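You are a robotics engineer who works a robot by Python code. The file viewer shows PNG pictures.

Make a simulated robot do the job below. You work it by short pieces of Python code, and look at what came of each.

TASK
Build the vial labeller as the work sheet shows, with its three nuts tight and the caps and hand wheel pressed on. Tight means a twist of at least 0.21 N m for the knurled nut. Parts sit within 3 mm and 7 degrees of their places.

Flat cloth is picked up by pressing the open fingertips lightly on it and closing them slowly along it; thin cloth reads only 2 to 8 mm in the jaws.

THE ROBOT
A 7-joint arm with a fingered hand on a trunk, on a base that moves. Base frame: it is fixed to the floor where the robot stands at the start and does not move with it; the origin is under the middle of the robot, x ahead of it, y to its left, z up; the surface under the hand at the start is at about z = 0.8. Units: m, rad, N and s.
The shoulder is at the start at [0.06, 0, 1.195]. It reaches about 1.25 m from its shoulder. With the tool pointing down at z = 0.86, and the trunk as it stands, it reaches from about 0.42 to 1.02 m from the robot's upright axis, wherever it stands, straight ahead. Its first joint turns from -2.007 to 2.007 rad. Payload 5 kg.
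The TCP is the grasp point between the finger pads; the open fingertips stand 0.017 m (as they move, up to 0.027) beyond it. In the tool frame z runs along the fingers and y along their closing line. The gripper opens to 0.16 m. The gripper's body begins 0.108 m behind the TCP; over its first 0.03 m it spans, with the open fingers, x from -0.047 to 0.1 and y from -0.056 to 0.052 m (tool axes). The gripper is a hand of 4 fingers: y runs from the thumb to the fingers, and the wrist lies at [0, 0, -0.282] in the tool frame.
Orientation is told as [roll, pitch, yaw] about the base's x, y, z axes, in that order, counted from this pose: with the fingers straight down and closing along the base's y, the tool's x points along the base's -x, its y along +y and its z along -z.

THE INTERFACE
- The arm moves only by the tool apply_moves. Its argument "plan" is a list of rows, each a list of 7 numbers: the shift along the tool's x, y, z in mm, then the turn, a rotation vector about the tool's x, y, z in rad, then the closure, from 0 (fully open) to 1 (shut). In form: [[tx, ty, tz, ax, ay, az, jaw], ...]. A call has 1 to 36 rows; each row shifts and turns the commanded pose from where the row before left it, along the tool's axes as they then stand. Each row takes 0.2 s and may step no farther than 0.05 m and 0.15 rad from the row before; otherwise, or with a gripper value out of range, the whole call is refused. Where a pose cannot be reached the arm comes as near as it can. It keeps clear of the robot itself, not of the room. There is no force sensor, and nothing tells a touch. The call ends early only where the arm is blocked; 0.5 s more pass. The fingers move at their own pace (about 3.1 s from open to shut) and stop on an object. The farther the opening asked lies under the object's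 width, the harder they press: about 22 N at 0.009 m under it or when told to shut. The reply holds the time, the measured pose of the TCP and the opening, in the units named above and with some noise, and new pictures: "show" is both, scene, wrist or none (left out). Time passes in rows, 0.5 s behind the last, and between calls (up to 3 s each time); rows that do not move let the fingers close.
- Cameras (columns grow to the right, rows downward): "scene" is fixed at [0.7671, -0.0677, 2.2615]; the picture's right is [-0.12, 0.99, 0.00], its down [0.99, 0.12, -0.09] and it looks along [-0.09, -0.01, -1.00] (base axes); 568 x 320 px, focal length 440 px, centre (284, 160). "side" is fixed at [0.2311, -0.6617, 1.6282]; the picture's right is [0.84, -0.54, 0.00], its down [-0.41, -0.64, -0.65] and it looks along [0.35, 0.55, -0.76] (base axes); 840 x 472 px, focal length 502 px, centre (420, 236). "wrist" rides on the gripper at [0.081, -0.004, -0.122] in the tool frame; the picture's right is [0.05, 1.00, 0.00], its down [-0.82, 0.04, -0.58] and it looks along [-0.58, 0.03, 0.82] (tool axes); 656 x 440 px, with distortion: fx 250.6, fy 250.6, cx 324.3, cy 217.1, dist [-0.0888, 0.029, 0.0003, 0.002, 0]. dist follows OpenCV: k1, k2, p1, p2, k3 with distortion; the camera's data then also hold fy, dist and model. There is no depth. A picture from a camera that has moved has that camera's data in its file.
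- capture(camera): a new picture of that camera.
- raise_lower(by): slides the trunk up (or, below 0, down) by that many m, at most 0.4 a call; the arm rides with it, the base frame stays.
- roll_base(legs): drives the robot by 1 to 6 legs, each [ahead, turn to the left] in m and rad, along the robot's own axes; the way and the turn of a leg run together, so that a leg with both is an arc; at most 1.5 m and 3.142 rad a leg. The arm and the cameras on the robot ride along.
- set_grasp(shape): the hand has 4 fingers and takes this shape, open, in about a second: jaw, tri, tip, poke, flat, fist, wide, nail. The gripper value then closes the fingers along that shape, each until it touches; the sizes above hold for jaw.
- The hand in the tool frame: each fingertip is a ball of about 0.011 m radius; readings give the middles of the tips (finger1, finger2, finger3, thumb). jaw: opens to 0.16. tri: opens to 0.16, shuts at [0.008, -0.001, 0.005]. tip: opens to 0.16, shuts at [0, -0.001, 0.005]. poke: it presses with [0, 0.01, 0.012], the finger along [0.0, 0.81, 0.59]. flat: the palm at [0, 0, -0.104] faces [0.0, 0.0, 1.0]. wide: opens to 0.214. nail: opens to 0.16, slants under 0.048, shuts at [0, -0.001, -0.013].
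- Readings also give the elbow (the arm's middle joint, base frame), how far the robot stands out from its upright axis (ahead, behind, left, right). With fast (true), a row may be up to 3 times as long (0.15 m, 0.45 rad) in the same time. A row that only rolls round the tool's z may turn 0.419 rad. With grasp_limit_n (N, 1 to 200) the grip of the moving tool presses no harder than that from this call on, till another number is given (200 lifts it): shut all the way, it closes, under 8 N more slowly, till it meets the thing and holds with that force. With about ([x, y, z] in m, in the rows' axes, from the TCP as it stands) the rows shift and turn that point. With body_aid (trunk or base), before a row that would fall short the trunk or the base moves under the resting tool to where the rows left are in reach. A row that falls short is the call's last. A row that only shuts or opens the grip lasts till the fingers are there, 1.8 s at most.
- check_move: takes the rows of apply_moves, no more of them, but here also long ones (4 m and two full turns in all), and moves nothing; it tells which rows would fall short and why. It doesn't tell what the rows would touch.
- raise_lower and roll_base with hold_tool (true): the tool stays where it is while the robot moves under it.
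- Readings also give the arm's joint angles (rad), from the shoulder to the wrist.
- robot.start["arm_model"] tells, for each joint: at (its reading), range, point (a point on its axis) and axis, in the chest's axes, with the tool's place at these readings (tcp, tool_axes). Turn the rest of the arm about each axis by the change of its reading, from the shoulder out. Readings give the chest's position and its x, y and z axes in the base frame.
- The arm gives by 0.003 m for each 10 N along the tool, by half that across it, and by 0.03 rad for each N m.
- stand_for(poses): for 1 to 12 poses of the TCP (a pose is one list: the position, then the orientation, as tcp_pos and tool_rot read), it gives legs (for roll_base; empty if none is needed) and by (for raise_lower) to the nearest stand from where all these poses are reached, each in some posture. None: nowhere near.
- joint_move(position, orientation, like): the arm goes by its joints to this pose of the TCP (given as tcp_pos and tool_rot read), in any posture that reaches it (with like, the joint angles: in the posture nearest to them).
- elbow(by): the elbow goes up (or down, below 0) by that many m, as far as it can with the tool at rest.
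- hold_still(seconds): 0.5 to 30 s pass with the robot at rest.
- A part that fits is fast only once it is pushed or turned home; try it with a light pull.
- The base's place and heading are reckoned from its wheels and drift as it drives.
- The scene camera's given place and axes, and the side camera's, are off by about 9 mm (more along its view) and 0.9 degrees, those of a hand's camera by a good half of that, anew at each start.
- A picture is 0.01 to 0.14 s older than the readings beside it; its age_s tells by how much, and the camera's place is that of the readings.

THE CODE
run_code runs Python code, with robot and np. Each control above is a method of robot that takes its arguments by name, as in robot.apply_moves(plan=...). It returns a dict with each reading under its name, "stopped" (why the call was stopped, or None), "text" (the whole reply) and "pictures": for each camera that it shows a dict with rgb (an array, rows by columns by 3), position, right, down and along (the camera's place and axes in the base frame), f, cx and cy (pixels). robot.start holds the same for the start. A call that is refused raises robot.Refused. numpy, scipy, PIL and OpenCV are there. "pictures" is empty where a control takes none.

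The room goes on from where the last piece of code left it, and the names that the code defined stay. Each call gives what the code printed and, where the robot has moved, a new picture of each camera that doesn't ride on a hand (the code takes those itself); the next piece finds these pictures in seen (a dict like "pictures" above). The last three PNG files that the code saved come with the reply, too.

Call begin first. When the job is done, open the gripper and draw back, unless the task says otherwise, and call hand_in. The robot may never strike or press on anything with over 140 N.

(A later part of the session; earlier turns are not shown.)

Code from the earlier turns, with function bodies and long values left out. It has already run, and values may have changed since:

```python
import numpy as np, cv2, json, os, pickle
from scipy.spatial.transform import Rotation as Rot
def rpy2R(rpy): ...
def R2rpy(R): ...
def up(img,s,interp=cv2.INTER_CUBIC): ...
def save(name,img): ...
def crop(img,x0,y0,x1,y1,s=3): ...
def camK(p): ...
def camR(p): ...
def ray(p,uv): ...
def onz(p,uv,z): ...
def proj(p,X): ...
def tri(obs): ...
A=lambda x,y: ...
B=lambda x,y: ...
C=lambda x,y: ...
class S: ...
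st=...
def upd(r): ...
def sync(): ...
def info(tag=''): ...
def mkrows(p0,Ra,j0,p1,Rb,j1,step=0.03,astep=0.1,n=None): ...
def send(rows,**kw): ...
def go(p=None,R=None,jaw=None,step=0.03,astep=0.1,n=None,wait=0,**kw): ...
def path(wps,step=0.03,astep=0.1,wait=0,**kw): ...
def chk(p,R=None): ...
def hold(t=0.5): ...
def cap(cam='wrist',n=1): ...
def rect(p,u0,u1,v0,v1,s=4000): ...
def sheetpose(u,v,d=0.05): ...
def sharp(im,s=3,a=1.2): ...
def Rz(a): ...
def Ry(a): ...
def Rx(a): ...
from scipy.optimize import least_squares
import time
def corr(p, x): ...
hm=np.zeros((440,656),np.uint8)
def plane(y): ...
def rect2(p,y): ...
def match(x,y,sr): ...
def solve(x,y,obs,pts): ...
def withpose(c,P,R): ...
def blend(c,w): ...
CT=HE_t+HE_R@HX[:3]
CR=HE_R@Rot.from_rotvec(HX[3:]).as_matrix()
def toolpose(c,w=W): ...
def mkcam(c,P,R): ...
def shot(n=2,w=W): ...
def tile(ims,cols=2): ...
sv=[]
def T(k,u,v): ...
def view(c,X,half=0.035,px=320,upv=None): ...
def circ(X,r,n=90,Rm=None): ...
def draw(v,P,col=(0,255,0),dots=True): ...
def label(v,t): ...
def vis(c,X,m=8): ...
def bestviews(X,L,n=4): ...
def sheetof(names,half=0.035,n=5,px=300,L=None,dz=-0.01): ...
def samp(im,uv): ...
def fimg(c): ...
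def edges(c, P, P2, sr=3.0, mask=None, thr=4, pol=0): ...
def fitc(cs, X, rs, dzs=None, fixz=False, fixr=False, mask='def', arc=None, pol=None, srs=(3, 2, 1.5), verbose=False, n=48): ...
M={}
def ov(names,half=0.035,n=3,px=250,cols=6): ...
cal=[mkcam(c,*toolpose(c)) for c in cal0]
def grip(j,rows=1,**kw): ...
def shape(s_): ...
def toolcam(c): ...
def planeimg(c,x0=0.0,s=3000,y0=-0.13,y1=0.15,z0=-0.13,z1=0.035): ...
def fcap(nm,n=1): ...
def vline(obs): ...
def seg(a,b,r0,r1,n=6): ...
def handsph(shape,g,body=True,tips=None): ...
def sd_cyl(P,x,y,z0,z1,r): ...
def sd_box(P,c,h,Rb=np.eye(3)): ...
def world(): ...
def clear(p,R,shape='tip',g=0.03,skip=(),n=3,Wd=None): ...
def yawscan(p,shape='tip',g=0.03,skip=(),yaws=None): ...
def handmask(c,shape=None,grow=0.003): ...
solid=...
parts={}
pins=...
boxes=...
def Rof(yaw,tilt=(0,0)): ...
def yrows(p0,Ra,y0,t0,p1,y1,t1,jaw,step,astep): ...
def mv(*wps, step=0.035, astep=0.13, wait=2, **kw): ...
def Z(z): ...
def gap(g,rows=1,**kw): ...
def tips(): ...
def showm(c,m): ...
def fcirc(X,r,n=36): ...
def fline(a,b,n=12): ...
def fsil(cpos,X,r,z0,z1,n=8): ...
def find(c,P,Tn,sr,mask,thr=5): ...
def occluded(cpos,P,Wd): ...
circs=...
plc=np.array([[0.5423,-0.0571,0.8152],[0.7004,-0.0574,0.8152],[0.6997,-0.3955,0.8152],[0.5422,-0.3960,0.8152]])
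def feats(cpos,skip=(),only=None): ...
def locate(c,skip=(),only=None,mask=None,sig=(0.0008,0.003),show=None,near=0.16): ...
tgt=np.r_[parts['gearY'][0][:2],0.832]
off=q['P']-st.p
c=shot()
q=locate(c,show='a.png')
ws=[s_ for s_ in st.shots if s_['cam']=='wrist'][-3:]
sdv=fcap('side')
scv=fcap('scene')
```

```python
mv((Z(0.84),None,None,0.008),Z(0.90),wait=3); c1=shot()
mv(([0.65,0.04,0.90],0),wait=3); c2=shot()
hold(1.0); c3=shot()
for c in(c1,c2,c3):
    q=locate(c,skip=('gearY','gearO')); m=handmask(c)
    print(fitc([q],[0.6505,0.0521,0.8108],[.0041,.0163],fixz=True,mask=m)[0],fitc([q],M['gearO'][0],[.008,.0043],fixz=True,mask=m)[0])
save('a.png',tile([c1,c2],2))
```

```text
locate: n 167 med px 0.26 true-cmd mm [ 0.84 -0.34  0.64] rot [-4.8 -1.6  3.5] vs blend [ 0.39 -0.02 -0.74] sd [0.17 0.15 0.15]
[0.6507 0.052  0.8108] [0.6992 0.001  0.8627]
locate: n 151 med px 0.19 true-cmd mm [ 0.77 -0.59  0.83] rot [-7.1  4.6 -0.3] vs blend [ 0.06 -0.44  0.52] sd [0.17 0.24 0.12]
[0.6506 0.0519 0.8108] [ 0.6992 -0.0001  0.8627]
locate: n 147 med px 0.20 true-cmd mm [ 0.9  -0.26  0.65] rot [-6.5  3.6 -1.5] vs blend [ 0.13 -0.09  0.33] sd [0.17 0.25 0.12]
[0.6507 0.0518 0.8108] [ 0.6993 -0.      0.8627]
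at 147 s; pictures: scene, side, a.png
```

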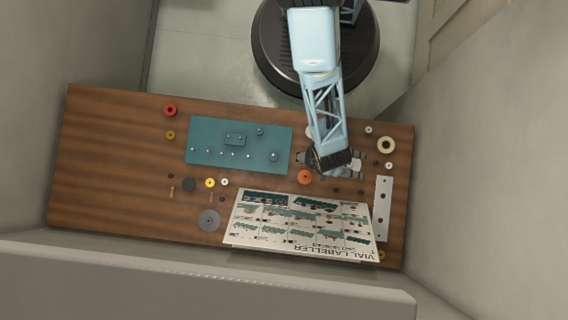

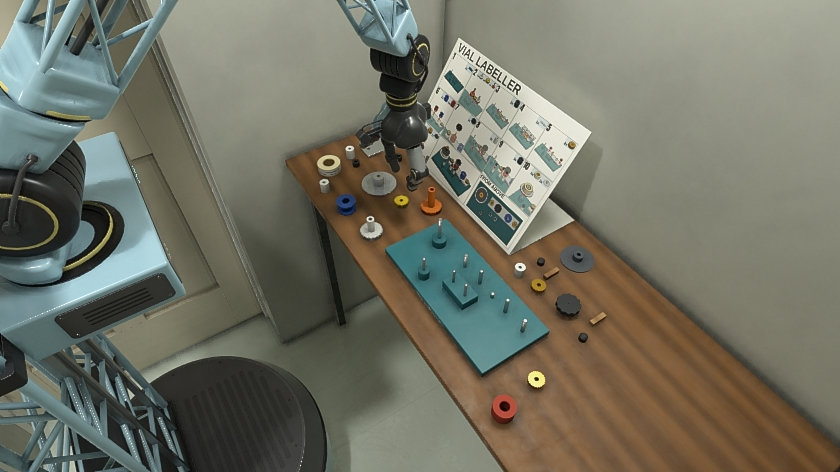

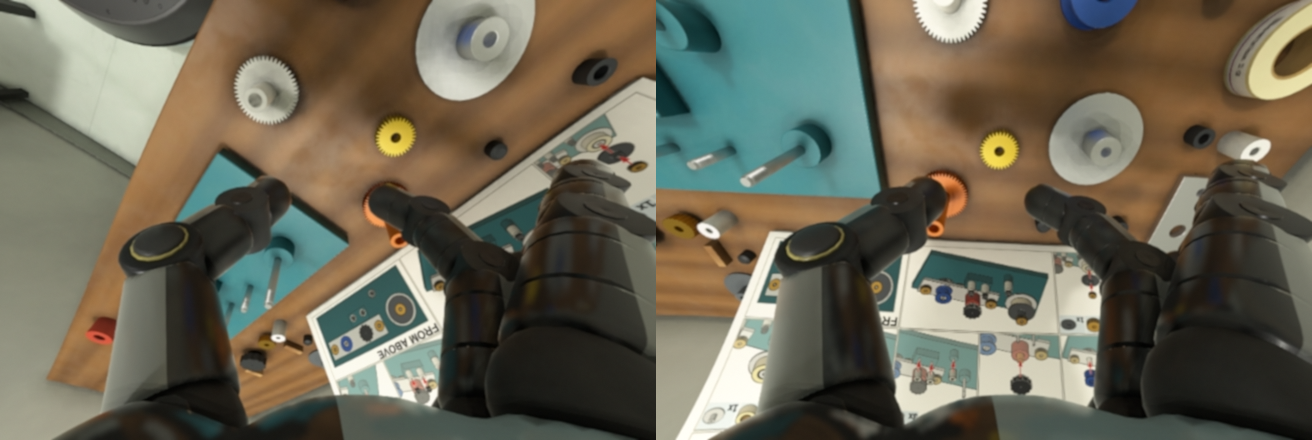

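```python
parts['gearY']=(np.array([0.6507,0.0519,0.8]),'gearY')
from scipy.sparse import lil_matrix
def occluded(cpos,P,Wd):
    d=cpos-P; d/=np.linalg.norm(d,axis=1,keepdims=True); s=np.r_[np.arange(0.003,0.09,0.002)]
    Q=(P[:,None]+d[:,None]*s[None,:,None]).reshape(-1,3); o=np.zeros(len(P),bool)
    for k,f in Wd.items():
        if k in('table','wallL','wallB'): continue
        o|=(f(Q).reshape(len(P),-1)<np.minimum(0.001,(s-0.003)*0.15-0.0003)).any(1)
    return o
ws=[s_ for s_ in st.shots if s_['cam']=='wrist'][-6:]
BV=[(c,hm) for c in cal[7:]+sv]+[(c,handmask(c)) for c in ws[:5]]
# objects: name -> params [x,y,z,r...]
OB={}
for k,(pos,typ) in parts.items():
    if circs[typ] and k not in('gearY','nut3'): OB[k]=np.r_[pos[:2],[v for rh in circs[typ] for v in (rh[0],rh[1]+0.8)]]
for k,(X,r) in pins.items(): OB[k]=np.r_[X[:2],M[k][1][0],X[2]]
OB['post']=np.r_[OB['post'],0.01525,0.8355]; OB['pinA']=np.r_[OB['pinA'],0.0117,0.8391]
OB['plate']=np.array([0.6212,-0.2266,0.8152,-0.002,0.079,0.1694]); OB['block']=np.array([0.6048,-0.2385,0.839,-0.002,0.018,0.033])
def rectc(v): return np.array([v[:3]+Rz(v[3])@np.array([a*v[4],b*v[5],0]) for a,b in[(-1,1),(1,1),(1,-1),(-1,-1)]])
def opts(k,v):
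    if k in('plate','block'):
        cc=rectc(v); L=[fline(cc[i],cc[(i+1)%4],(40 if i%2 else 20) if k=='plate' else 10) for i in range(4)]
    else: L=[fcirc([v[0],v[1],v[i+1]],v[i],16 if OB0[k][i]<0.006 else 32) for i in range(2,len(v),2)]
    return np.vstack([l[0] for l in L]),np.vstack([l[1] for l in L])
OB0={k:v.copy() for k,v in OB.items()}
names=list(OB); oi=np.cumsum([0]+[len(OB[k]) for k in names]); NV=len(BV); o0=6+6*NV
zz=np.r_[np.zeros(o0),np.concatenate([OB[k] for k in names])]; z00=zz.copy()
def camof(z,j):
    c=BV[j][0]; P=c['P']+z[6+6*j:9+6*j]; R=Rot.from_rotvec(z[9+6*j:12+6*j]).as_matrix()@c['R']
    q=dict(c); q['position']=P+R@(CT+z[:3]); q['right'],q['down'],q['along']=(R@CR@Rot.from_rotvec(z[3:6]).as_matrix()).T; return q
Wd=world(); Wd.pop('gearY.0')
vism=[]
allP=np.vstack([opts(k,OB[k])[0] for k in names]); own=np.concatenate([[i]*len(opts(k,OB[k])[0]) for i,k in enumerate(names)])
for c,m in BV: fimg(c); vism.append(~occluded(c['position'],allP,Wd)&(np.linalg.norm(allP-c['position'],axis=1)<0.33))
def allpts(z):
    L=[opts(k,z[o0+oi[i]:o0+oi[i+1]]) for i,k in enumerate(names)]; return np.vstack([l[0] for l in L]),np.vstack([l[1] for l in L])
t0=time.time()
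for sr in(3,2,1.5):
    P,Tn=allpts(zz); E=[]
    for j,(c,m) in enumerate(BV):
        e,n,ok=find(camof(zz,j),P,Tn,sr,m); ok&=vism[j]; E.append((np.where(ok)[0],e[ok],n[ok]))
    def raw(z):
        P,_=allpts(z); return np.concatenate([((proj(camof(z,j),P[i])-e)*n).sum(1) if len(i) else np.zeros(0) for j,(i,e,n) in enumerate(E)])
    sg=np.r_[[0.0004]*3,[0.0012]*3,np.tile([0.0004]*3+[0.0012]*3,NV),np.full(oi[-1],0.003)]
    vj=np.concatenate([[j]*len(E[j][0]) for j in range(NV)]).astype(int); vo=np.concatenate([own[E[j][0]] for j in range(NV)])
    for it in range(3):
        r=raw(zz); J=np.zeros((len(r),len(zz))); h=1e-6
        for a in range(6):
            z=zz.copy(); z[a]+=h; J[:,a]=(raw(z)-r)/h
            z=zz.copy(); z[6+a:o0:6]+=h; J[np.arange(len(r)),6+6*vj+a]=(raw(z)-r)/h
        for a in range(8):
            z=zz.copy(); has=np.diff(oi)>a; z[o0+oi[:-1][has]+a]+=h; d=(raw(z)-r)/h; s_=has[vo]; J[np.where(s_)[0],o0+oi[vo[s_]]+a]=d[s_]
        w=1/(1+(r/0.4)**2)/0.7**2
        H=J.T@(J*w[:,None])+np.diag(1/sg**2); g=J.T@(w*r)+(zz-z00)/sg**2; zz=zz-np.linalg.solve(H,g)
    print(sr,len(r),np.median(np.abs(raw(zz))),np.round(zz[:6]*1e3,2),time.time()-t0)
for i,k in enumerate(names): OB[k]=zz[o0+oi[i]:o0+oi[i+1]].copy(); print(k,np.round(OB[k]*1e3,2))
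print(np.round(zz[6:o0].reshape(-1,6)*1e3,1))
```

```text
3 5956 0.1727146171414498 [-0.17  0.15  0.04  0.65 -0.64 -0.62] 1.3052983283996582
2 6162 0.1528522693665387 [-0.19  0.15  0.02  0.77 -0.59 -0.57] 2.6372413635253906
1.5 6062 0.15115147468932444 [-0.18  0.14  0.02  0.7  -0.55 -0.53] 3.5981600284576416
gearW [546.44   8.77   7.97 845.96   4.43 845.76]
gearO [699.85   0.06   7.98 861.67   4.15 861.88]
blue [535.23 105.89  22.18 826.12   8.63 825.7 ]
red [ 533.45 -465.52   20.1   825.32    8.61  824.42]
reel [640.06 138.43  42.16 803.08  12.3  825.39   4.42 825.88]
roll [563.43 251.83  28.22 822.3   14.27 822.27]
rol1 [521.04 188.94  10.71 826.53   3.41 825.76]
rol2 [630.35 267.09  10.76 826.39   3.31 825.61]
rol3 [ 746.44 -256.72   10.8   825.6     3.03  824.97]
sp1 [625.79 228.39   9.03 814.1    4.36 813.47]
sp2 [726.84 188.9    8.97 814.28   4.32 813.8 ]
nut1 [ 615.35 -455.09   14.63  814.33    3.83  814.64]
nut2 [ 754.96 -305.66   14.75  814.47    3.88  814.56]
disc [ 877.37 -293.42   35.67  804.05   10.6   816.47    4.    817.37]
post [ 646.38 -108.93    2.99  893.93   15.27  835.68]
stud1 [ 656.27 -189.21    2.99  853.65]
pinO [ 656.12 -239.26    2.63  856.51]
pinY [ 655.96 -279.31    2.7   829.13]
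pinW [ 655.71 -319.16    2.67  856.71]
stud2 [ 655.66 -369.35    2.95  853.7 ]
pinA [ 571.12 -163.86    1.88  874.15   11.63  838.89]
pinB [ 603.08 -220.08    1.79  873.91]
pinC [ 602.99 -258.06    1.78  873.9 ]
plate [ 620.92 -227.1   817.07   -2.74   79.55  169.74]
block [ 605.96 -238.58  838.49   -2.34   18.69   33.09]
[[ 0.   0.   0.   0.   0.   0. ]
 [-0.1  0.1 -0.   0.1  0.2  0. ]
 [-0.3 -0.1  0.  -0.3  0.7  0. ]
 [-0.  -0.1  0.1 -0.2  0.2  0.3]
 [ 0.2  0.2 -0.1  0.3 -0.5 -0.6]
 [ 0.1 -0.   0.  -0.  -0.1 -0.2]
 [-0.2  0.5 -0.1  0.7  0.4  0.2]
 [-0.3  0.   0.1  0.   0.1  0.1]
 [-0.   0.1  0.1  0.3 -0.2 -0.8]
 [ 0.5  0.1  0.1 -0.2 -1.   0.3]
 [-0.   0.4 -0.1  0.5  0.1 -0.8]
 [ 0.  -0.1  0.5  0.2  0.2 -0.7]
 [-0.1  0.1 -0.3  0.6  0.1  0. ]
 [ 0.4  0.3 -0.2  0.7 -0.4 -0.5]
 [ 0.2  0.   0.1 -0.1 -0.5 -0.5]
 [-0.3  0.2  0.1  0.2  0.2  0.9]
 [-0.1 -0.3 -0.3 -0.5  0.1  1. ]
 [ 0.1 -0.3  0.1 -0.2 -0.1  0.8]
 [-0.4  0.1 -0.3 -0.3  0.3  0.4]
 [-0.3 -0.1 -0.4 -0.6 -0.3 -0.7]
 [ 0.  -0.2  0.5 -0.9 -0.2 -0.3]
 [-0.1  0.5 -0.2  0.3  0.5 -0.3]
 [-0.1 -0.1 -0.4 -0.1 -0.4  0. ]
 [-0.3 -0.1  0.4 -0.3  0.5 -0.4]
 [ 0.8  0.2  0.3 -0.4  0.   0.2]
 [ 0.1 -0.1 -0.3  0.1 -0.4  0.1]
 [-0.1 -0.2 -0.1  0.3 -0.3  0.4]
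 [ 0.3 -0.3 -0.5 -0.1  0.   1. ]
 [-0.1 -0.7  0.6 -0.7  0.5  0.1]]
at 147 s; pictures: none, as the robot has not moved
```

```python
CT=CT+zz[:3]; CR=CR@Rot.from_rotvec(zz[3:6]).as_matrix()
for k in parts:
    if k in OB: parts[k]=(np.r_[OB[k][:2],0.8],parts[k][1])
for k in pins: pins[k]=(np.r_[OB[k][:2],OB[k][3]],pins[k][1]); M[k]=(pins[k][0],np.array([OB[k][2]]))
plc=rectc(OB['plate']); blc=rectc(OB['block']); ZP=0.816
boxes['plate']=(np.r_[OB['plate'][:2],0.808],np.array([0.0795,0.1697,0.008]),Rz(OB['plate'][3]))
boxes['block']=(np.r_[OB['block'][:2],0.827],np.array([0.0187,0.033,0.0115]),Rz(OB['block'][3]))
extraF={}
def feats(cpos,skip=(),only=None):
    F={}
    for k,(pos,typ) in parts.items():
        for i,(r,h) in enumerate(circs[typ]): F[k+'.%d'%i]=fcirc(pos+[0,0,h],r,24 if r<0.01 else 40)
    for k,(X,r) in pins.items(): F[k+'.t']=fcirc(X,M[k][1][0],16)
    F['ped1']=fcirc(np.r_[pins['post'][0][:2],0.8357],0.01527); F['ped2']=fcirc(np.r_[pins['pinA'][0][:2],0.8389],0.01163)
    for i in range(4):
        F['plate.%d'%i]=fline(plc[i],plc[(i+1)%4],60 if i%2 else 30); F['block.%d'%i]=fline(blc[i],blc[(i+1)%4],12 if i%2 else 7)
    F.update(extraF)
    return {k:v for k,v in F.items() if k.split('.')[0] not in skip and (only is None or k.split('.')[0] in only)}
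yawscan(parts['gearY'][0]+[0,0,0.017],'tip',0.044,('gearY','table'),np.radians(np.r_[-120:121:10]))
```

```text
-120 [(-12.4, 'sheet'), (-2.8, 'gearO.1')] | -110 [(-15.8, 'sheet'), (-1.3, 'gearO.1')] | -100 [(-15.2, 'sheet'), (6.9, 'gearO.1')] | -90 [(-13.9, 'sheet'), (7.0, 'foot')] | -80 [(-15.2, 'sheet'), (7.0, 'foot')] | -70 [(-15.8, 'sheet'), (2.6, 'cap1.0')] | -60 [(-12.4, 'sheet'), (7.0, 'foot')] | -50 [(-5.3, 'sheet'), (7.0, 'foot')] | -40 [(2.6, 'cap1.0'), (4.9, 'sheet')] | -30 [(9.2, 'reel.0'), (10.2, 'cap1.0')] | -20 [(7.6, 'reel.1'), (8.0, 'reel.0')] | -10 [(1.7, 'reel.1'), (6.2, 'reel.0')] | 0 [(4.7, 'reel.0'), (5.5, 'reel.1')] | 10 [(4.5, 'reel.0'), (9.5, 'reel.1')] | 20 [(2.0, 'reel.1'), (5.1, 'gearO.0')] | 30 [(-3.9, 'gearO.1'), (1.9, 'gearO.0')] | 40 [(-10.4, 'gearO.1'), (-9.1, 'blue.0')] | 50 [(-15.0, 'blue.0'), (-9.0, 'gearO.1')] | 60 [(-9.4, 'blue.0'), (-1.2, 'gearO.1')] | 70 [(-9.6, 'blue.0'), (6.3, 'gearO.0')] | 80 [(-15.0, 'blue.0'), (4.5, 'gearW.0')] | 90 [(-8.9, 'blue.0'), (-6.2, 'gearW.1')] | 100 [(-12.7, 'gearW.1'), (0.5, 'gearW.0')] | 110 [(0.5, 'gearW.0'), (4.8, 'gearW.1')] | 120 [(-5.1, 'gearW.1'), (0.5, 'gearW.0')] |
at 147 s; pictures: none, as the robot has not moved
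```

```python
circs['gearY']=[(.0041,.0108),(.0163,.0108)]
def partpts(typ,cpos=None,X=None,Rm=np.eye(3)):
    L=[fcirc([0,0,h],r,24 if r<0.006 else 48) for r,h in circs[typ]]
    if cpos is not None:
        cl=Rm.T@(cpos-X)
        for r,z0,z1 in sils.get(typ,[]): L.append(fsil(cl,[0,0,0],r,z0,z1))
        for r,h in feet.get(typ,[]):
            P,Tn=fcirc([0,0,h],r,48); d=cl[:2]/np.linalg.norm(cl[:2]); ok=P[:,:2]@d>0.15*r; L.append((P[ok],Tn[ok]))
        for r,h in backs.get(typ,[]):
            P,Tn=fcirc([0,0,h],r,48); d=cl[:2]/np.linalg.norm(cl[:2]); ok=P[:,:2]@d<-0.15*r; L.append((P[ok],Tn[ok]))
    P=np.vstack([l[0] for l in L]); Tn=np.vstack([l[1] for l in L])
    if cpos is not None:
        Wd={str(i):(lambda Q,s_=s_: sd_cyl(Q,0,0,s_[1],s_[2],s_[0]-0.0003)) for i,s_ in enumerate(solid[typ])}
        ok=~occluded(cl,P,Wd); P=P[ok];Tn=Tn[ok]
    return P,Tn
sils={'gearW':[(.008,.012,.045)],'gearO':[(.008,.012,.062)],'rol':[(.0108,0,.026)],'red':[(.02,0,.025)],'roll':[(.028,0,.021)],'sp':[(.009,0,.014)],'cap':[(.008,0,.01)]}
feet={'gearW':[(.008,.0105)],'gearO':[(.008,.0105)],'rol':[(.0108,0)],'red':[(.02,0)],'roll':[(.028,0)],'sp':[(.009,0)],'cap':[(.008,0)],'blue':[(.022,0)],'nut':[(.0147,0)]}
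backs={}
def fitpart(c,typ,X,Rm=np.eye(3),sig=(0.003,0.003,0.0002,0.001,0.001),mask=None,srs=(4,2.5,1.5,1.5),piv=0.,show=None,half=0.035):
    # rigid fit; X = centre of the bottom face; tilts about base x,y through the height piv
    m=handmask(c,grow=0.0015) if mask is None else mask; X=np.array(X,float); sg=np.array(sig)
    P,Tn=partpts(typ,c['position'],X,Rm); pv=np.array([0,0,piv])
    def T_(z):
        R2=Rot.from_rotvec([z[3],z[4],0]).as_matrix()@Rm; return X+z[:3]+Rm@pv-R2@pv,R2
    z=np.zeros(5)
    for sr in srs:
        X2,R2=T_(z); e,n,ok=find(c,X2+P@R2.T,Tn@R2.T,sr,m,thr=3)
        def res(z):
            X2,R2=T_(z); r=((proj(c,X2+P[ok]@R2.T)-e[ok])*n[ok]).sum(1); r=np.sign(r)*np.sqrt(2*0.09*(np.sqrt(1+r*r/0.09)-1))
            return np.r_[r/0.6,z/sg]
        s_=least_squares(res,z,x_scale=1e-3); z=s_.x
    X2,R2=T_(z); rr=np.abs(((proj(c,X2+P[ok]@R2.T)-e[ok])*n[ok]).sum(1))
    o=dict(X=X2,R=R2,z=z,sd=np.sqrt(np.diag(np.linalg.inv(s_.jac.T@s_.jac))),med=float(np.median(rr)) if len(rr) else 9,n=int(ok.sum()),N=len(P),frac=float((rr<0.6).sum()/max(1,len(P))))
    v=view(c,X2+R2@[0,0,solid[typ][-1][2]/2],half,500,upv=-c['R'][:,2]); draw(v,X2+P[ok]@R2.T); o['img']=v['rgb']
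    if show: save(show,v['rgb'])
    return o
def see(name,skip=(),**kw):
    c=shot(); q=locate(c,skip=(name,)+tuple(skip)); pos,typ=parts[name]
    o=fitpart(q,typ,pos,**kw); print(name,'seen at',o['X'],'moved mm',np.round(o['z'][:2]*1e3,2),'med %.2f n %d/%d frac %.2f'%(o['med'],o['n'],o['N'],o['frac']))
    return q,o
def approach(name,zt,stages=(0.05,0.014,0),d=(0,0),minfrac=0.3,**kw):
    ims=[]; off=np.zeros(3); pos=parts[name][0].copy()
    for i,dz in enumerate(stages):
        dd=st.R@np.array([d[0],d[1],0]); dd[2]=0
        tgt=np.r_[pos[:2],zt+dz]-dd
        mv((tgt-off,None,None,0.03 if i==0 else 0.012 if dz>0 else 0.005),wait=3)
        q,o=see(name,**kw); ims.append(o['img'])
        if o['frac']<minfrac or np.linalg.norm(o['z'][:2])>0.003: save('a.png',tile(ims+[q['rgb']],2)); raise RuntimeError('part not where expected')
        pos=o['X'].copy(); off=q['P']-st.p
        print('  part in tool frame mm',np.round(q['R'].T@(pos-q['P'])*1e3,2))
    parts[name]=(np.r_[pos[:2],parts[name][0][2]],parts[name][1]); save('a.png',tile(ims,3)); save('b.png',up(q['rgb'],2)); return q,o
mv(([0.6507,0.0519,0.90],-28))
q,o=approach('gearY',0.8175)
```

```text
locate: n 208 med px 0.27 true-cmd mm [ 0.63 -0.72  0.68] rot [-3.7 -1.2  3.9] vs blend [ 0.02  0.57 -0.24] sd [0.11 0.1  0.1 ]
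gearY seen at [0.6508 0.0517 0.8   ] moved mm [ 0.09 -0.21] med 0.26 n 60/72 frac 0.71
  part in tool frame mm [ 0.91  0.38 68.13]
locate: n 179 med px 0.24 true-cmd mm [-0.27 -1.5   0.8 ] rot [-2.6 -3.7  5. ] vs blend [-0.08 -1.    0.62] sd [0.05 0.07 0.08]
gearY seen at [0.6508 0.0518 0.8001] moved mm [ 0.11 -0.14] med 0.29 n 55/72 frac 0.58
  part in tool frame mm [-0.28  1.2  31.54]
locate: n 184 med px 0.26 true-cmd mm [ 0.71 -0.72  1.7 ] rot [-3.6 -5.2  6.4] vs blend [-0.54  0.1   0.35] sd [0.04 0.06 0.07]
gearY seen at [0.6509 0.0517 0.8001] moved mm [ 0.18 -0.2 ] med 0.39 n 55/72 frac 0.47
  part in tool frame mm [ 0.53 -1.15 18.28]
at 152 s; pictures: scene, side, a.png, b.png
```

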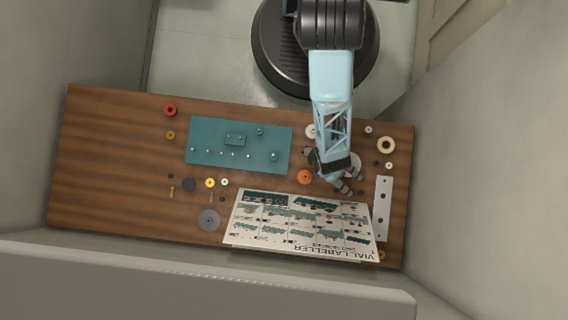

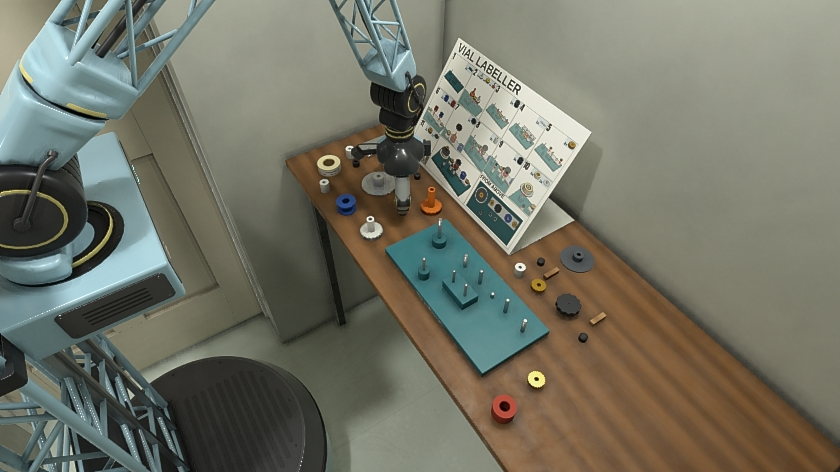

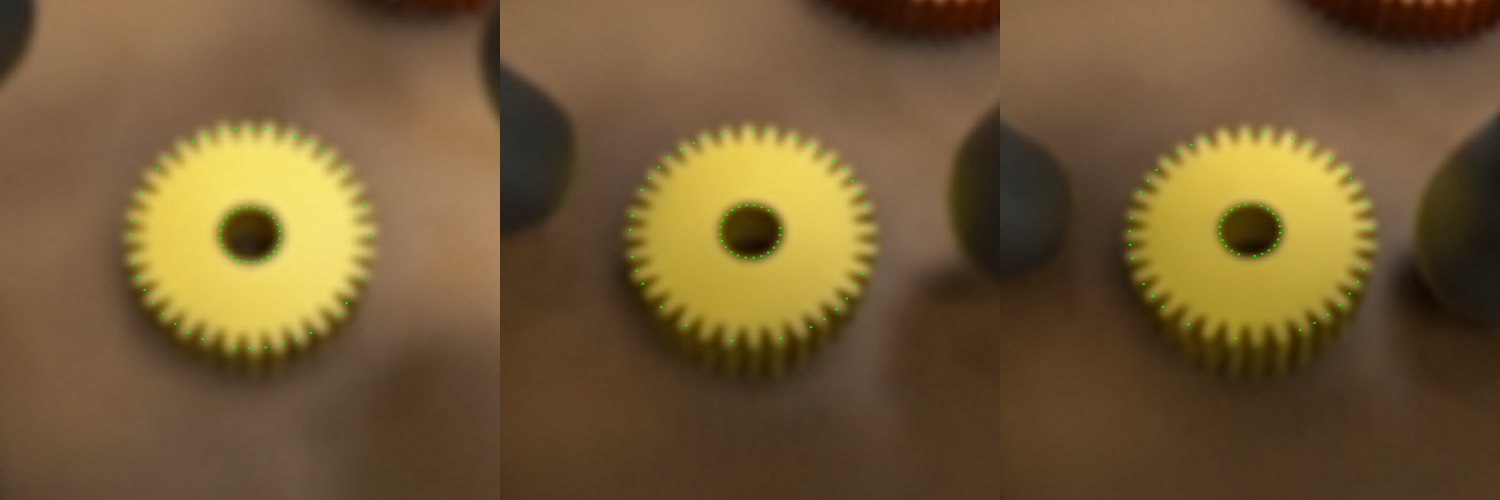

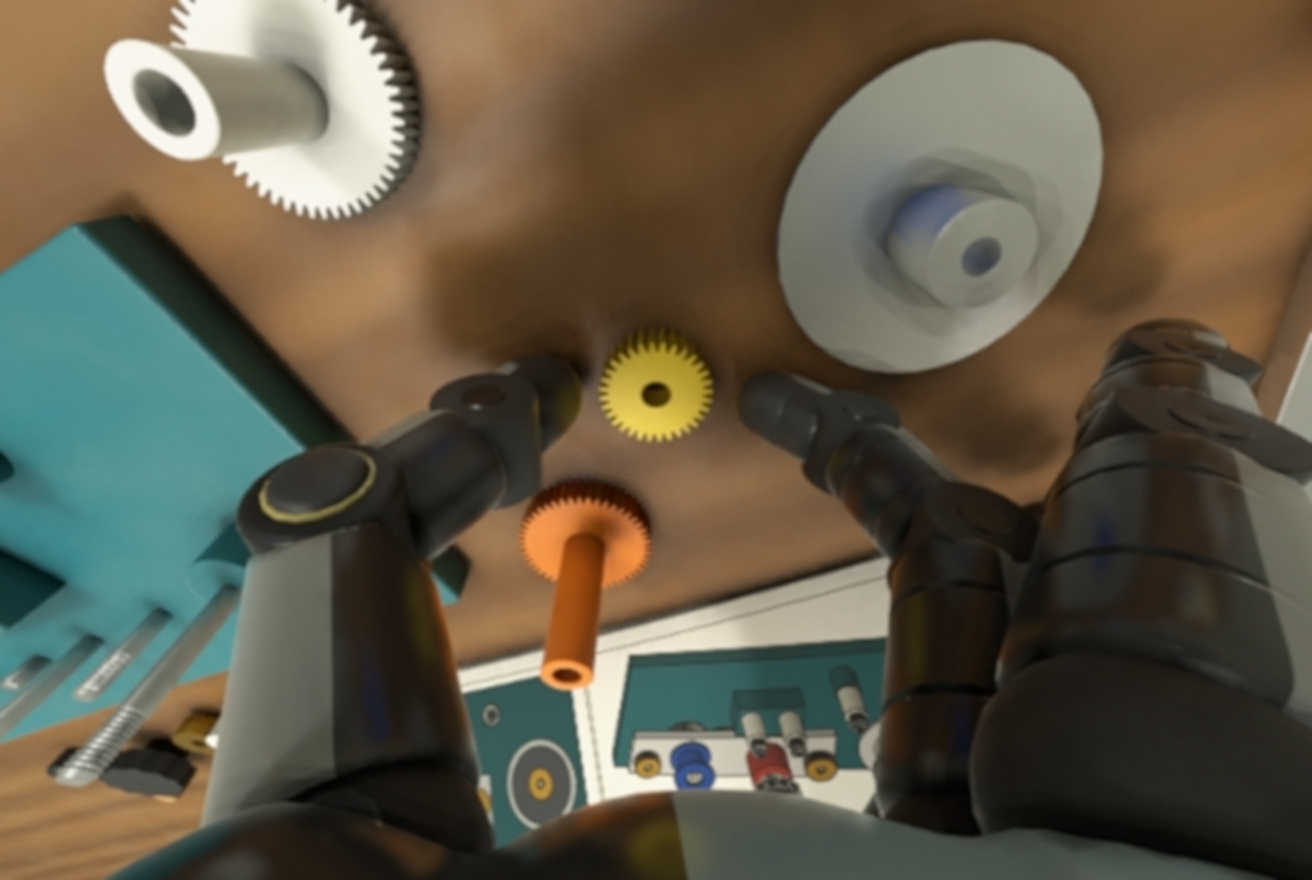

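```python
def nudge(dt,wait=2,**kw):
    return mv(st.p+st.R@np.array(dt)/1e3,wait=wait,**kw)
nudge([0.5,-0.8,1.4],3); q,o=see('gearY'); print(np.round(q['R'].T@(o['X']-q['P'])*1e3,2),tips()); i1=o['img']
grip(1.0,3,grasp_limit_n=6); info(); print(tips())
q,o=see('gearY'); print(np.round(q['R'].T@(o['X']-q['P'])*1e3,2))
save('a.png',tile([i1,o['img']],2)); qg,og=q,o
```

```text
locate: n 173 med px 0.24 true-cmd mm [ 1.29 -0.45  3.17] rot [-0.5 -6.7  5. ] vs blend [-0.33 -0.    1.11] sd [0.05 0.06 0.07]
gearY seen at [0.6508 0.0518 0.8001] moved mm [-0.09  0.08] med 0.28 n 55/72 frac 0.60
[ 0.54 -0.9  18.39] [[30.1, 123.0, -12.4], [-0.8, 33.0, 6.6], [-29.9, 124.4, -15.2], [0.3, -35.9, 4.1]]
 t=154.4 pos [0.6505 0.053  0.8188] rpy [-0.008 -0.001 -0.484] err mm [0.2 0.2 3.5] rot err [-0.008  0.003  0.005] gap 0.0274
[[30.1, 123.0, -12.4], [-0.1, 24.0, 5.8], [-29.9, 124.4, -15.2], [-0.3, -27.7, 3.5]]
locate: n 173 med px 0.26 true-cmd mm [ 0.51 -0.7   3.24] rot [-5.6 -4.2  5.9] vs blend [ 0.27 -0.96  0.9 ] sd [0.05 0.06 0.07]
gearY seen at [0.6507 0.0513 0.8001] moved mm [-0.2  -0.38] med 0.29 n 48/72 frac 0.51
[-0.15 -0.67 18.49]
at 154 s; pictures: scene, side, a.png
```

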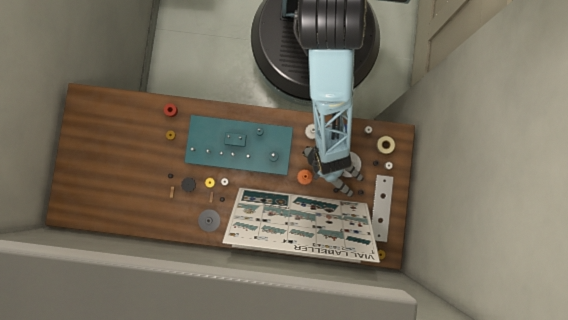

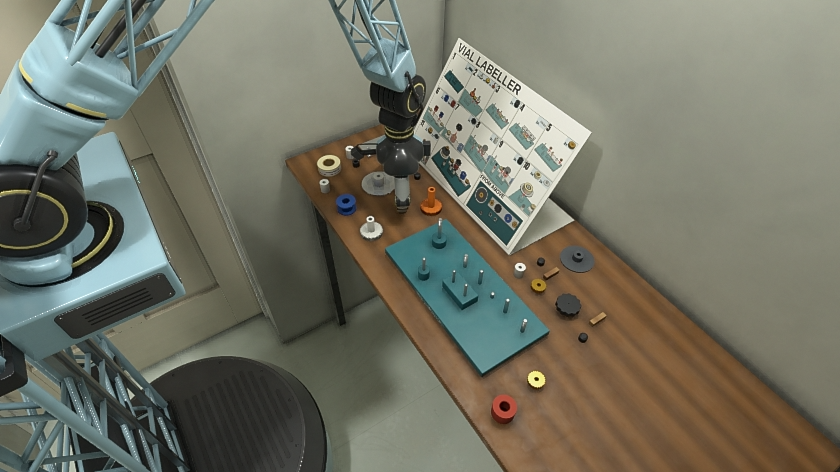

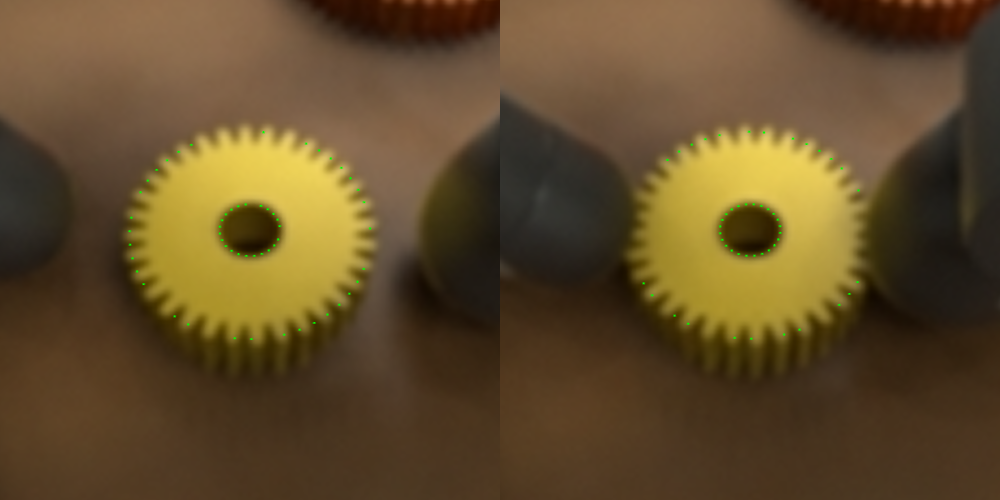

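```python
def sethold(name,q,o):
    st.held=name; st.hX=q['R'].T@(o['X']-q['P']); st.hR=q['R'].T@o['R']; st.htyp=parts[name][1]; parts.pop(name)
def heldfit(q,sig=(0.001,0.001,0.0004,0.02,0.02),piv=None,**kw):
    X=q['P']+q['R']@st.hX; Rm=q['R']@st.hR
    piv=(st.hX[2]-0.005) if piv is None else piv
    o=fitpart(q,st.htyp,X,Rm,sig=sig,piv=piv,**kw)
    o['tX']=q['R'].T@(o['X']-q['P']); o['tR']=q['R'].T@o['R']
    print('held: bottom in tool mm',np.round(o['tX']*1e3,2),'axis(world)',np.round(o['R'][:2,2],3),'sd',np.round(o['sd']*1e3,2),'med %.2f frac %.2f'%(o['med'],o['frac']))
    return o
sethold('gearY',qg,og)
mv((Z(0.826),None,None,0.003),(Z(0.85),None,None,0.008),wait=2); info(); print(tips())
c=shot(); o=heldfit(c); save('a.png',tile([og['img'],o['img']],2))
```

```text
t=156.4 pos [0.6517 0.0511 0.852 ] rpy [-0.003  0.002 -0.485] err mm [ 1.4 -1.7  2. ] rot err [-0.002  0.003  0.004] gap 0.0272
[[29.9, 103.1, 2.4], [-0.2, 23.1, 6.3], [-30.6, 95.1, 4.6], [0.3, -26.4, 3.7]]
held: bottom in tool mm [-0.28 -0.89 18.32] axis(world) [-0.019  0.005] sd [ 0.22  0.14  0.37 16.58 14.03] med 0.21 frac 0.51
at 156 s; pictures: scene, side, a.png
```

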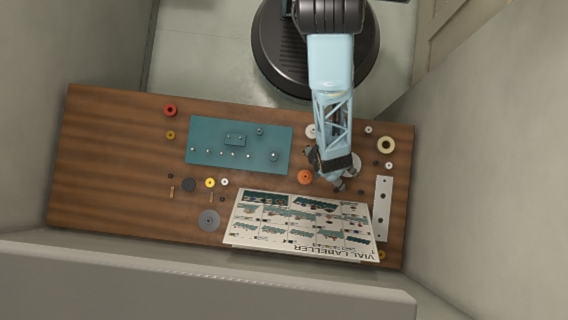

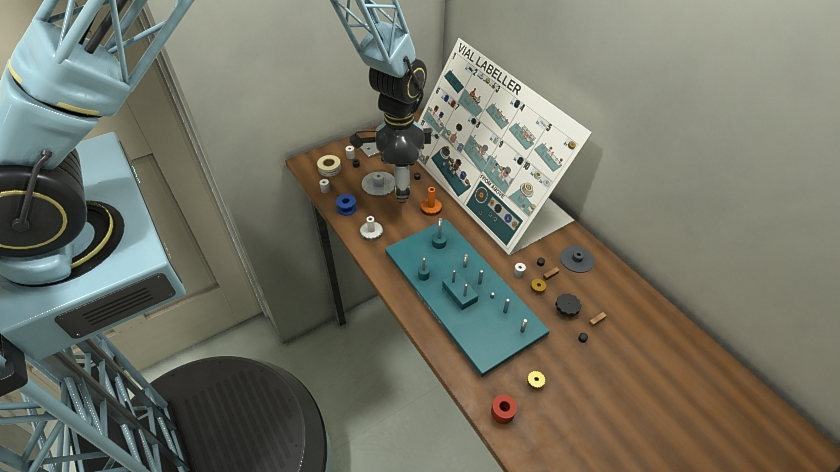

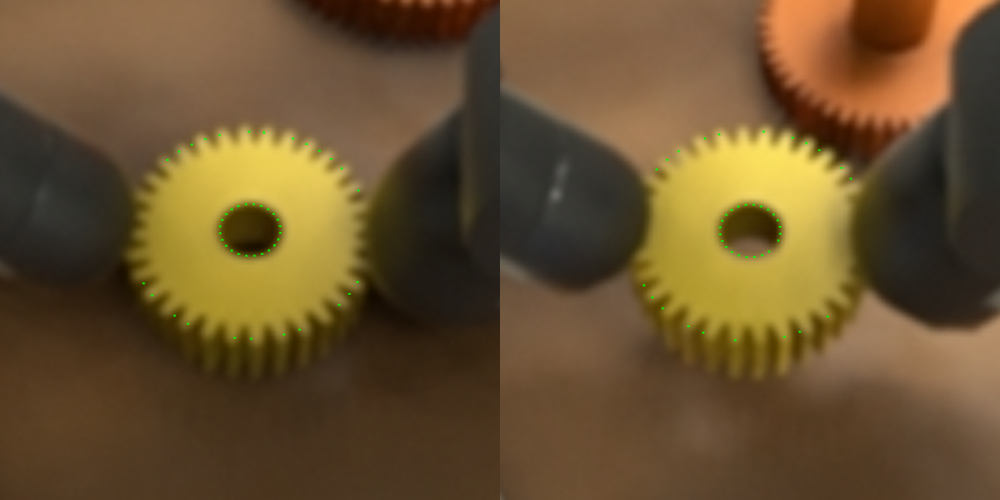

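```python
mv((Z(0.94),None,None,0.02),wait=2); print(st.r['finger_gap'],tips())
hold(2); print(st.r['finger_gap'],tips())
grip(0.88,3); print(st.r['finger_gap'],tips())
hold(2); print(st.r['finger_gap'],tips())
c=shot(); o=heldfit(c); save('a.png',tile([c['rgb'],o['img']],2))
```

```text
0.0272 [[29.9, 103.1, 2.4], [-0.2, 23.1, 6.3], [-30.6, 95.1, 4.6], [0.3, -26.4, 3.7]]
0.0272 [[29.9, 103.1, 2.4], [-0.2, 23.1, 6.3], [-30.6, 95.1, 4.6], [0.3, -26.4, 3.7]]
0.0272 [[29.9, 103.1, 2.4], [-0.2, 23.1, 6.3], [-30.6, 95.1, 4.6], [0.3, -26.4, 3.7]]
0.0272 [[29.9, 103.1, 2.4], [-0.2, 23.1, 6.3], [-30.6, 95.1, 4.6], [0.3, -26.4, 3.7]]
held: bottom in tool mm [-0.26 -0.86 18.3 ] axis(world) [-0.019  0.004] sd [ 0.22  0.14  0.37 15.95 14.56] med 0.18 frac 0.49
at 163 s; pictures: scene, side, a.png
```

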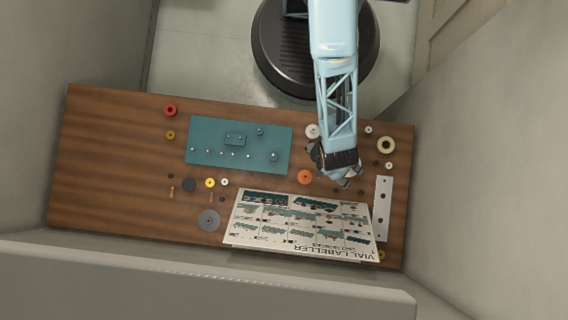

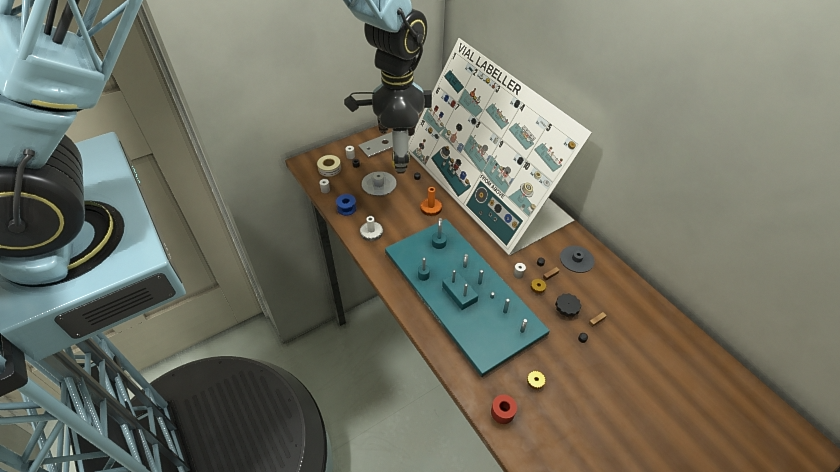

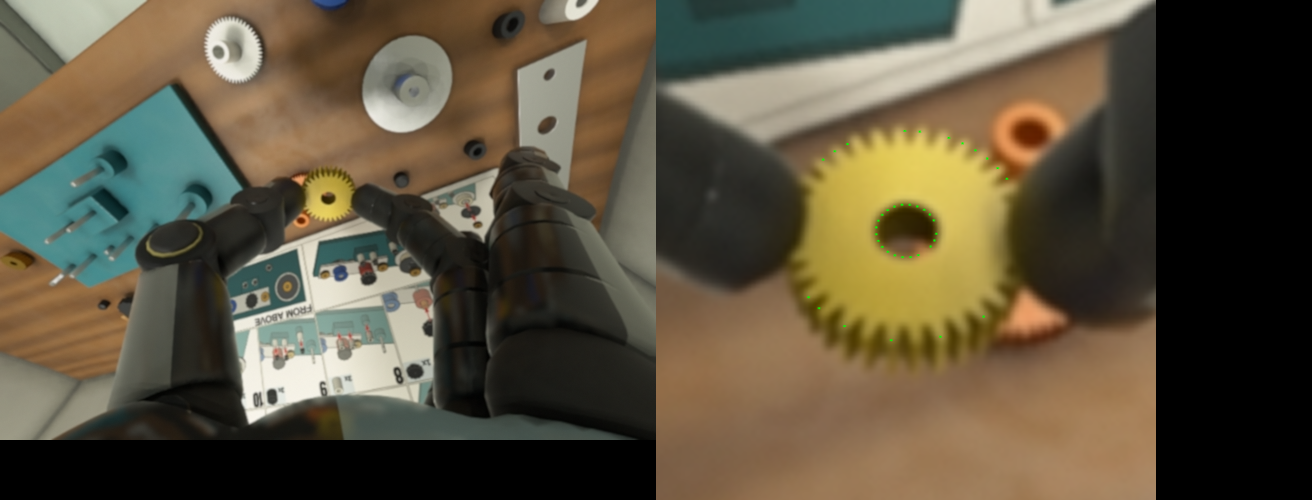

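```python
_hs=handsph
def handsph(shape,g,body=True,tips=None):
    H=_hs(shape,g,body,tips); o=[H]
    if shape in('tip','nail','tri'):
        for i,x in((0,0.03),(2,-0.03)):
            if shape=='tri' and i==0: continue
            tp=np.array([x,0.093,0.005]) if tips is None else np.array(tips[i])
            o.append(seg(tp,[x,0.03,-0.115],.0115,.015,14))
            if tips is None: o.append(seg(tp,[x,0.113,-0.005],.0115,.0115,4))
    return np.vstack(o)
locate(c)
yawscan(np.r_[pins['pinY'][0][:2],ZP+0.0183],'tip',0.04,('pinY','plate','table'),np.radians(np.r_[-260:-215:5,-75:-30:5]))
```

```text
locate: n 208 med px 0.13 true-cmd mm [ 0.03 -0.14 -0.17] rot [-3.4  2.   3.4] vs blend [-0.26 -0.06  0.  ] sd [0.26 0.21 0.15]
-260 [(2.0, 'block'), (3.4, 'pinC')] | -255 [(4.6, 'block'), (6.0, 'pinC')] | -250 [(7.2, 'block'), (9.5, 'pinC')] | -245 [(9.8, 'block'), (13.6, 'pinC')] | -240 [(12.3, 'block'), (18.1, 'pinC')] | -235 [(14.8, 'block'), (18.0, 'pinO')] | -230 [(15.2, 'pinO'), (15.7, 'pinW')] | -225 [(12.2, 'pinO'), (13.0, 'pinW')] | -220 [(9.1, 'pinO'), (10.3, 'pinW')] | -75 [(2.0, 'sheet'), (4.1, 'block')] | -70 [(-1.6, 'rol3.0'), (5.6, 'sheet')] | -65 [(-7.9, 'rol3.0'), (9.5, 'block')] | -60 [(-8.2, 'rol3.0'), (12.2, 'block')] | -55 [(-8.2, 'rol3.0'), (9.3, 'sheet')] | -50 [(-6.9, 'rol3.0'), (2.7, 'sheet')] | -45 [(0.2, 'rol3.0'), (3.5, 'sheet')] | -40 [(8.1, 'rol3.0'), (8.9, 'pinW')] | -35 [(5.7, 'pinW'), (5.9, 'stud1')] |
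at 163 s; pictures: none, as the robot has not moved
```

```python
def heldmask(c,grow=0.002):
    m=handmask(c)
    if getattr(st,'held',None):
        q=toolcam(c)
        for r,a,b in solid[st.htyp]:
            P=np.vstack([circ([0,0,a-grow],r+grow,30),circ([0,0,b+grow],r+grow,30)])@st.hR.T+st.hX
            cv2.fillConvexPoly(m,cv2.convexHull(proj(q,P).astype(np.int32)),255)
    return m
def look(target=None,show=None,skip=(),update=False,**kw):
    c=shot(); q=locate(c,mask=heldmask(c),show=show,skip=skip); o=heldfit(q,**kw)
    if update: st.hX=o['tX']; st.hR=o['tR']
    if target is not None:
        o['err']=o['X']-np.array(target); print('  >> bottom - target mm',np.round(o['err']*1e3,2))
    return q,o
def hover(target,dz,off=None,step=0.012):
    # put the held part's bottom centre dz above the target (open loop, with known offset)
    p=np.array(target)+[0,0,dz]-st.R@st.hX
    mv((p-(0 if off is None else off),None,None,step),wait=3)
def servo(target,dz,tol=0.00035,n=5,gain=0.8,**kw):
    for i in range(n):
        q,o=look(target,**kw); e=o['err']-[0,0,dz]
        if np.linalg.norm(e[:2])<tol and abs(e[2])<0.0015: break
        if i<n-1: mv((st.p-gain*e,None,None,0.012),wait=3)
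    return q,o
T_=pins['pinY'][0]
mv(Z(0.96),([0.63,-0.15,0.97],-120),([T_[0],T_[1],0.95],-235)); info(); print(st.r['joint angles'],st.r['elbow'])
hover(T_,0.04,step=0.02); q,o=look(T_,show='a.png')
hover(T_,0.005,q['P']-st.p); q,o=servo(T_,0.004,show='b.png'); save('c.png',o['img'])
```

```text
t=169.2 pos [ 0.6557 -0.28    0.9518] rpy [-0.002  0.001  2.18 ] err mm [-0.3 -0.7  1.8] rot err [ 0.    -0.002 -0.002] gap 0.0271
[0.01, 0.731, -0.578, 1.815, 0.557, 0.761, 1.646] [0.4197, -0.0304, 1.5426]
locate: n 306 med px 0.23 true-cmd mm [-0.09 -0.85  2.36] rot [-1.3 -0.6  2.4] vs blend [ 0.54 -0.23  0.29] sd [0.11 0.11 0.1 ]
held: bottom in tool mm [-0.19 -1.01 18.39] axis(world) [ 0.009 -0.003] sd [ 0.18  0.2   0.38 15.44 15.44] med 0.20 frac 0.50
  >> bottom - target mm [ 0.18 -0.65 42.45]
locate: n 295 med px 0.28 true-cmd mm [ 0.24 -0.48  1.74] rot [-1.1 -1.9  2. ] vs blend [ 0.38 -0.76  0.56] sd [0.07 0.07 0.07]
held: bottom in tool mm [-0.22 -1.03 18.34] axis(world) [ 0.012 -0.007] sd [ 0.17  0.2   0.37 14.75 15.27] med 0.20 frac 0.51
  >> bottom - target mm [0.62 0.61 4.53]
locate: n 302 med px 0.28 true-cmd mm [ 0.11 -1.09  2.31] rot [-0.6 -1.9  2.2] vs blend [ 0.46 -0.27  0.83] sd [0.07 0.07 0.07]
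held: bottom in tool mm [-0.25 -1.03 18.37] axis(world) [ 0.01 -0.01] sd [ 0.17  0.19  0.38 16.01 15.34] med 0.22 frac 0.51
  >> bottom - target mm [-0.03 -0.46  4.65]
locate: n 291 med px 0.27 true-cmd mm [ 0.43 -0.98  1.77] rot [-0.5 -0.4  2.7] vs blend [ 0.19 -0.54  0.65] sd [0.07 0.07 0.08]
held: bottom in tool mm [-0.26 -1.04 18.38] axis(world) [ 0.014 -0.004] sd [ 0.18  0.2   0.38 14.92 15.59] med 0.22 frac 0.50
  >> bottom - target mm [0.3  0.03 3.57]
at 174 s; pictures: scene, side, a.png, b.png, c.png
```

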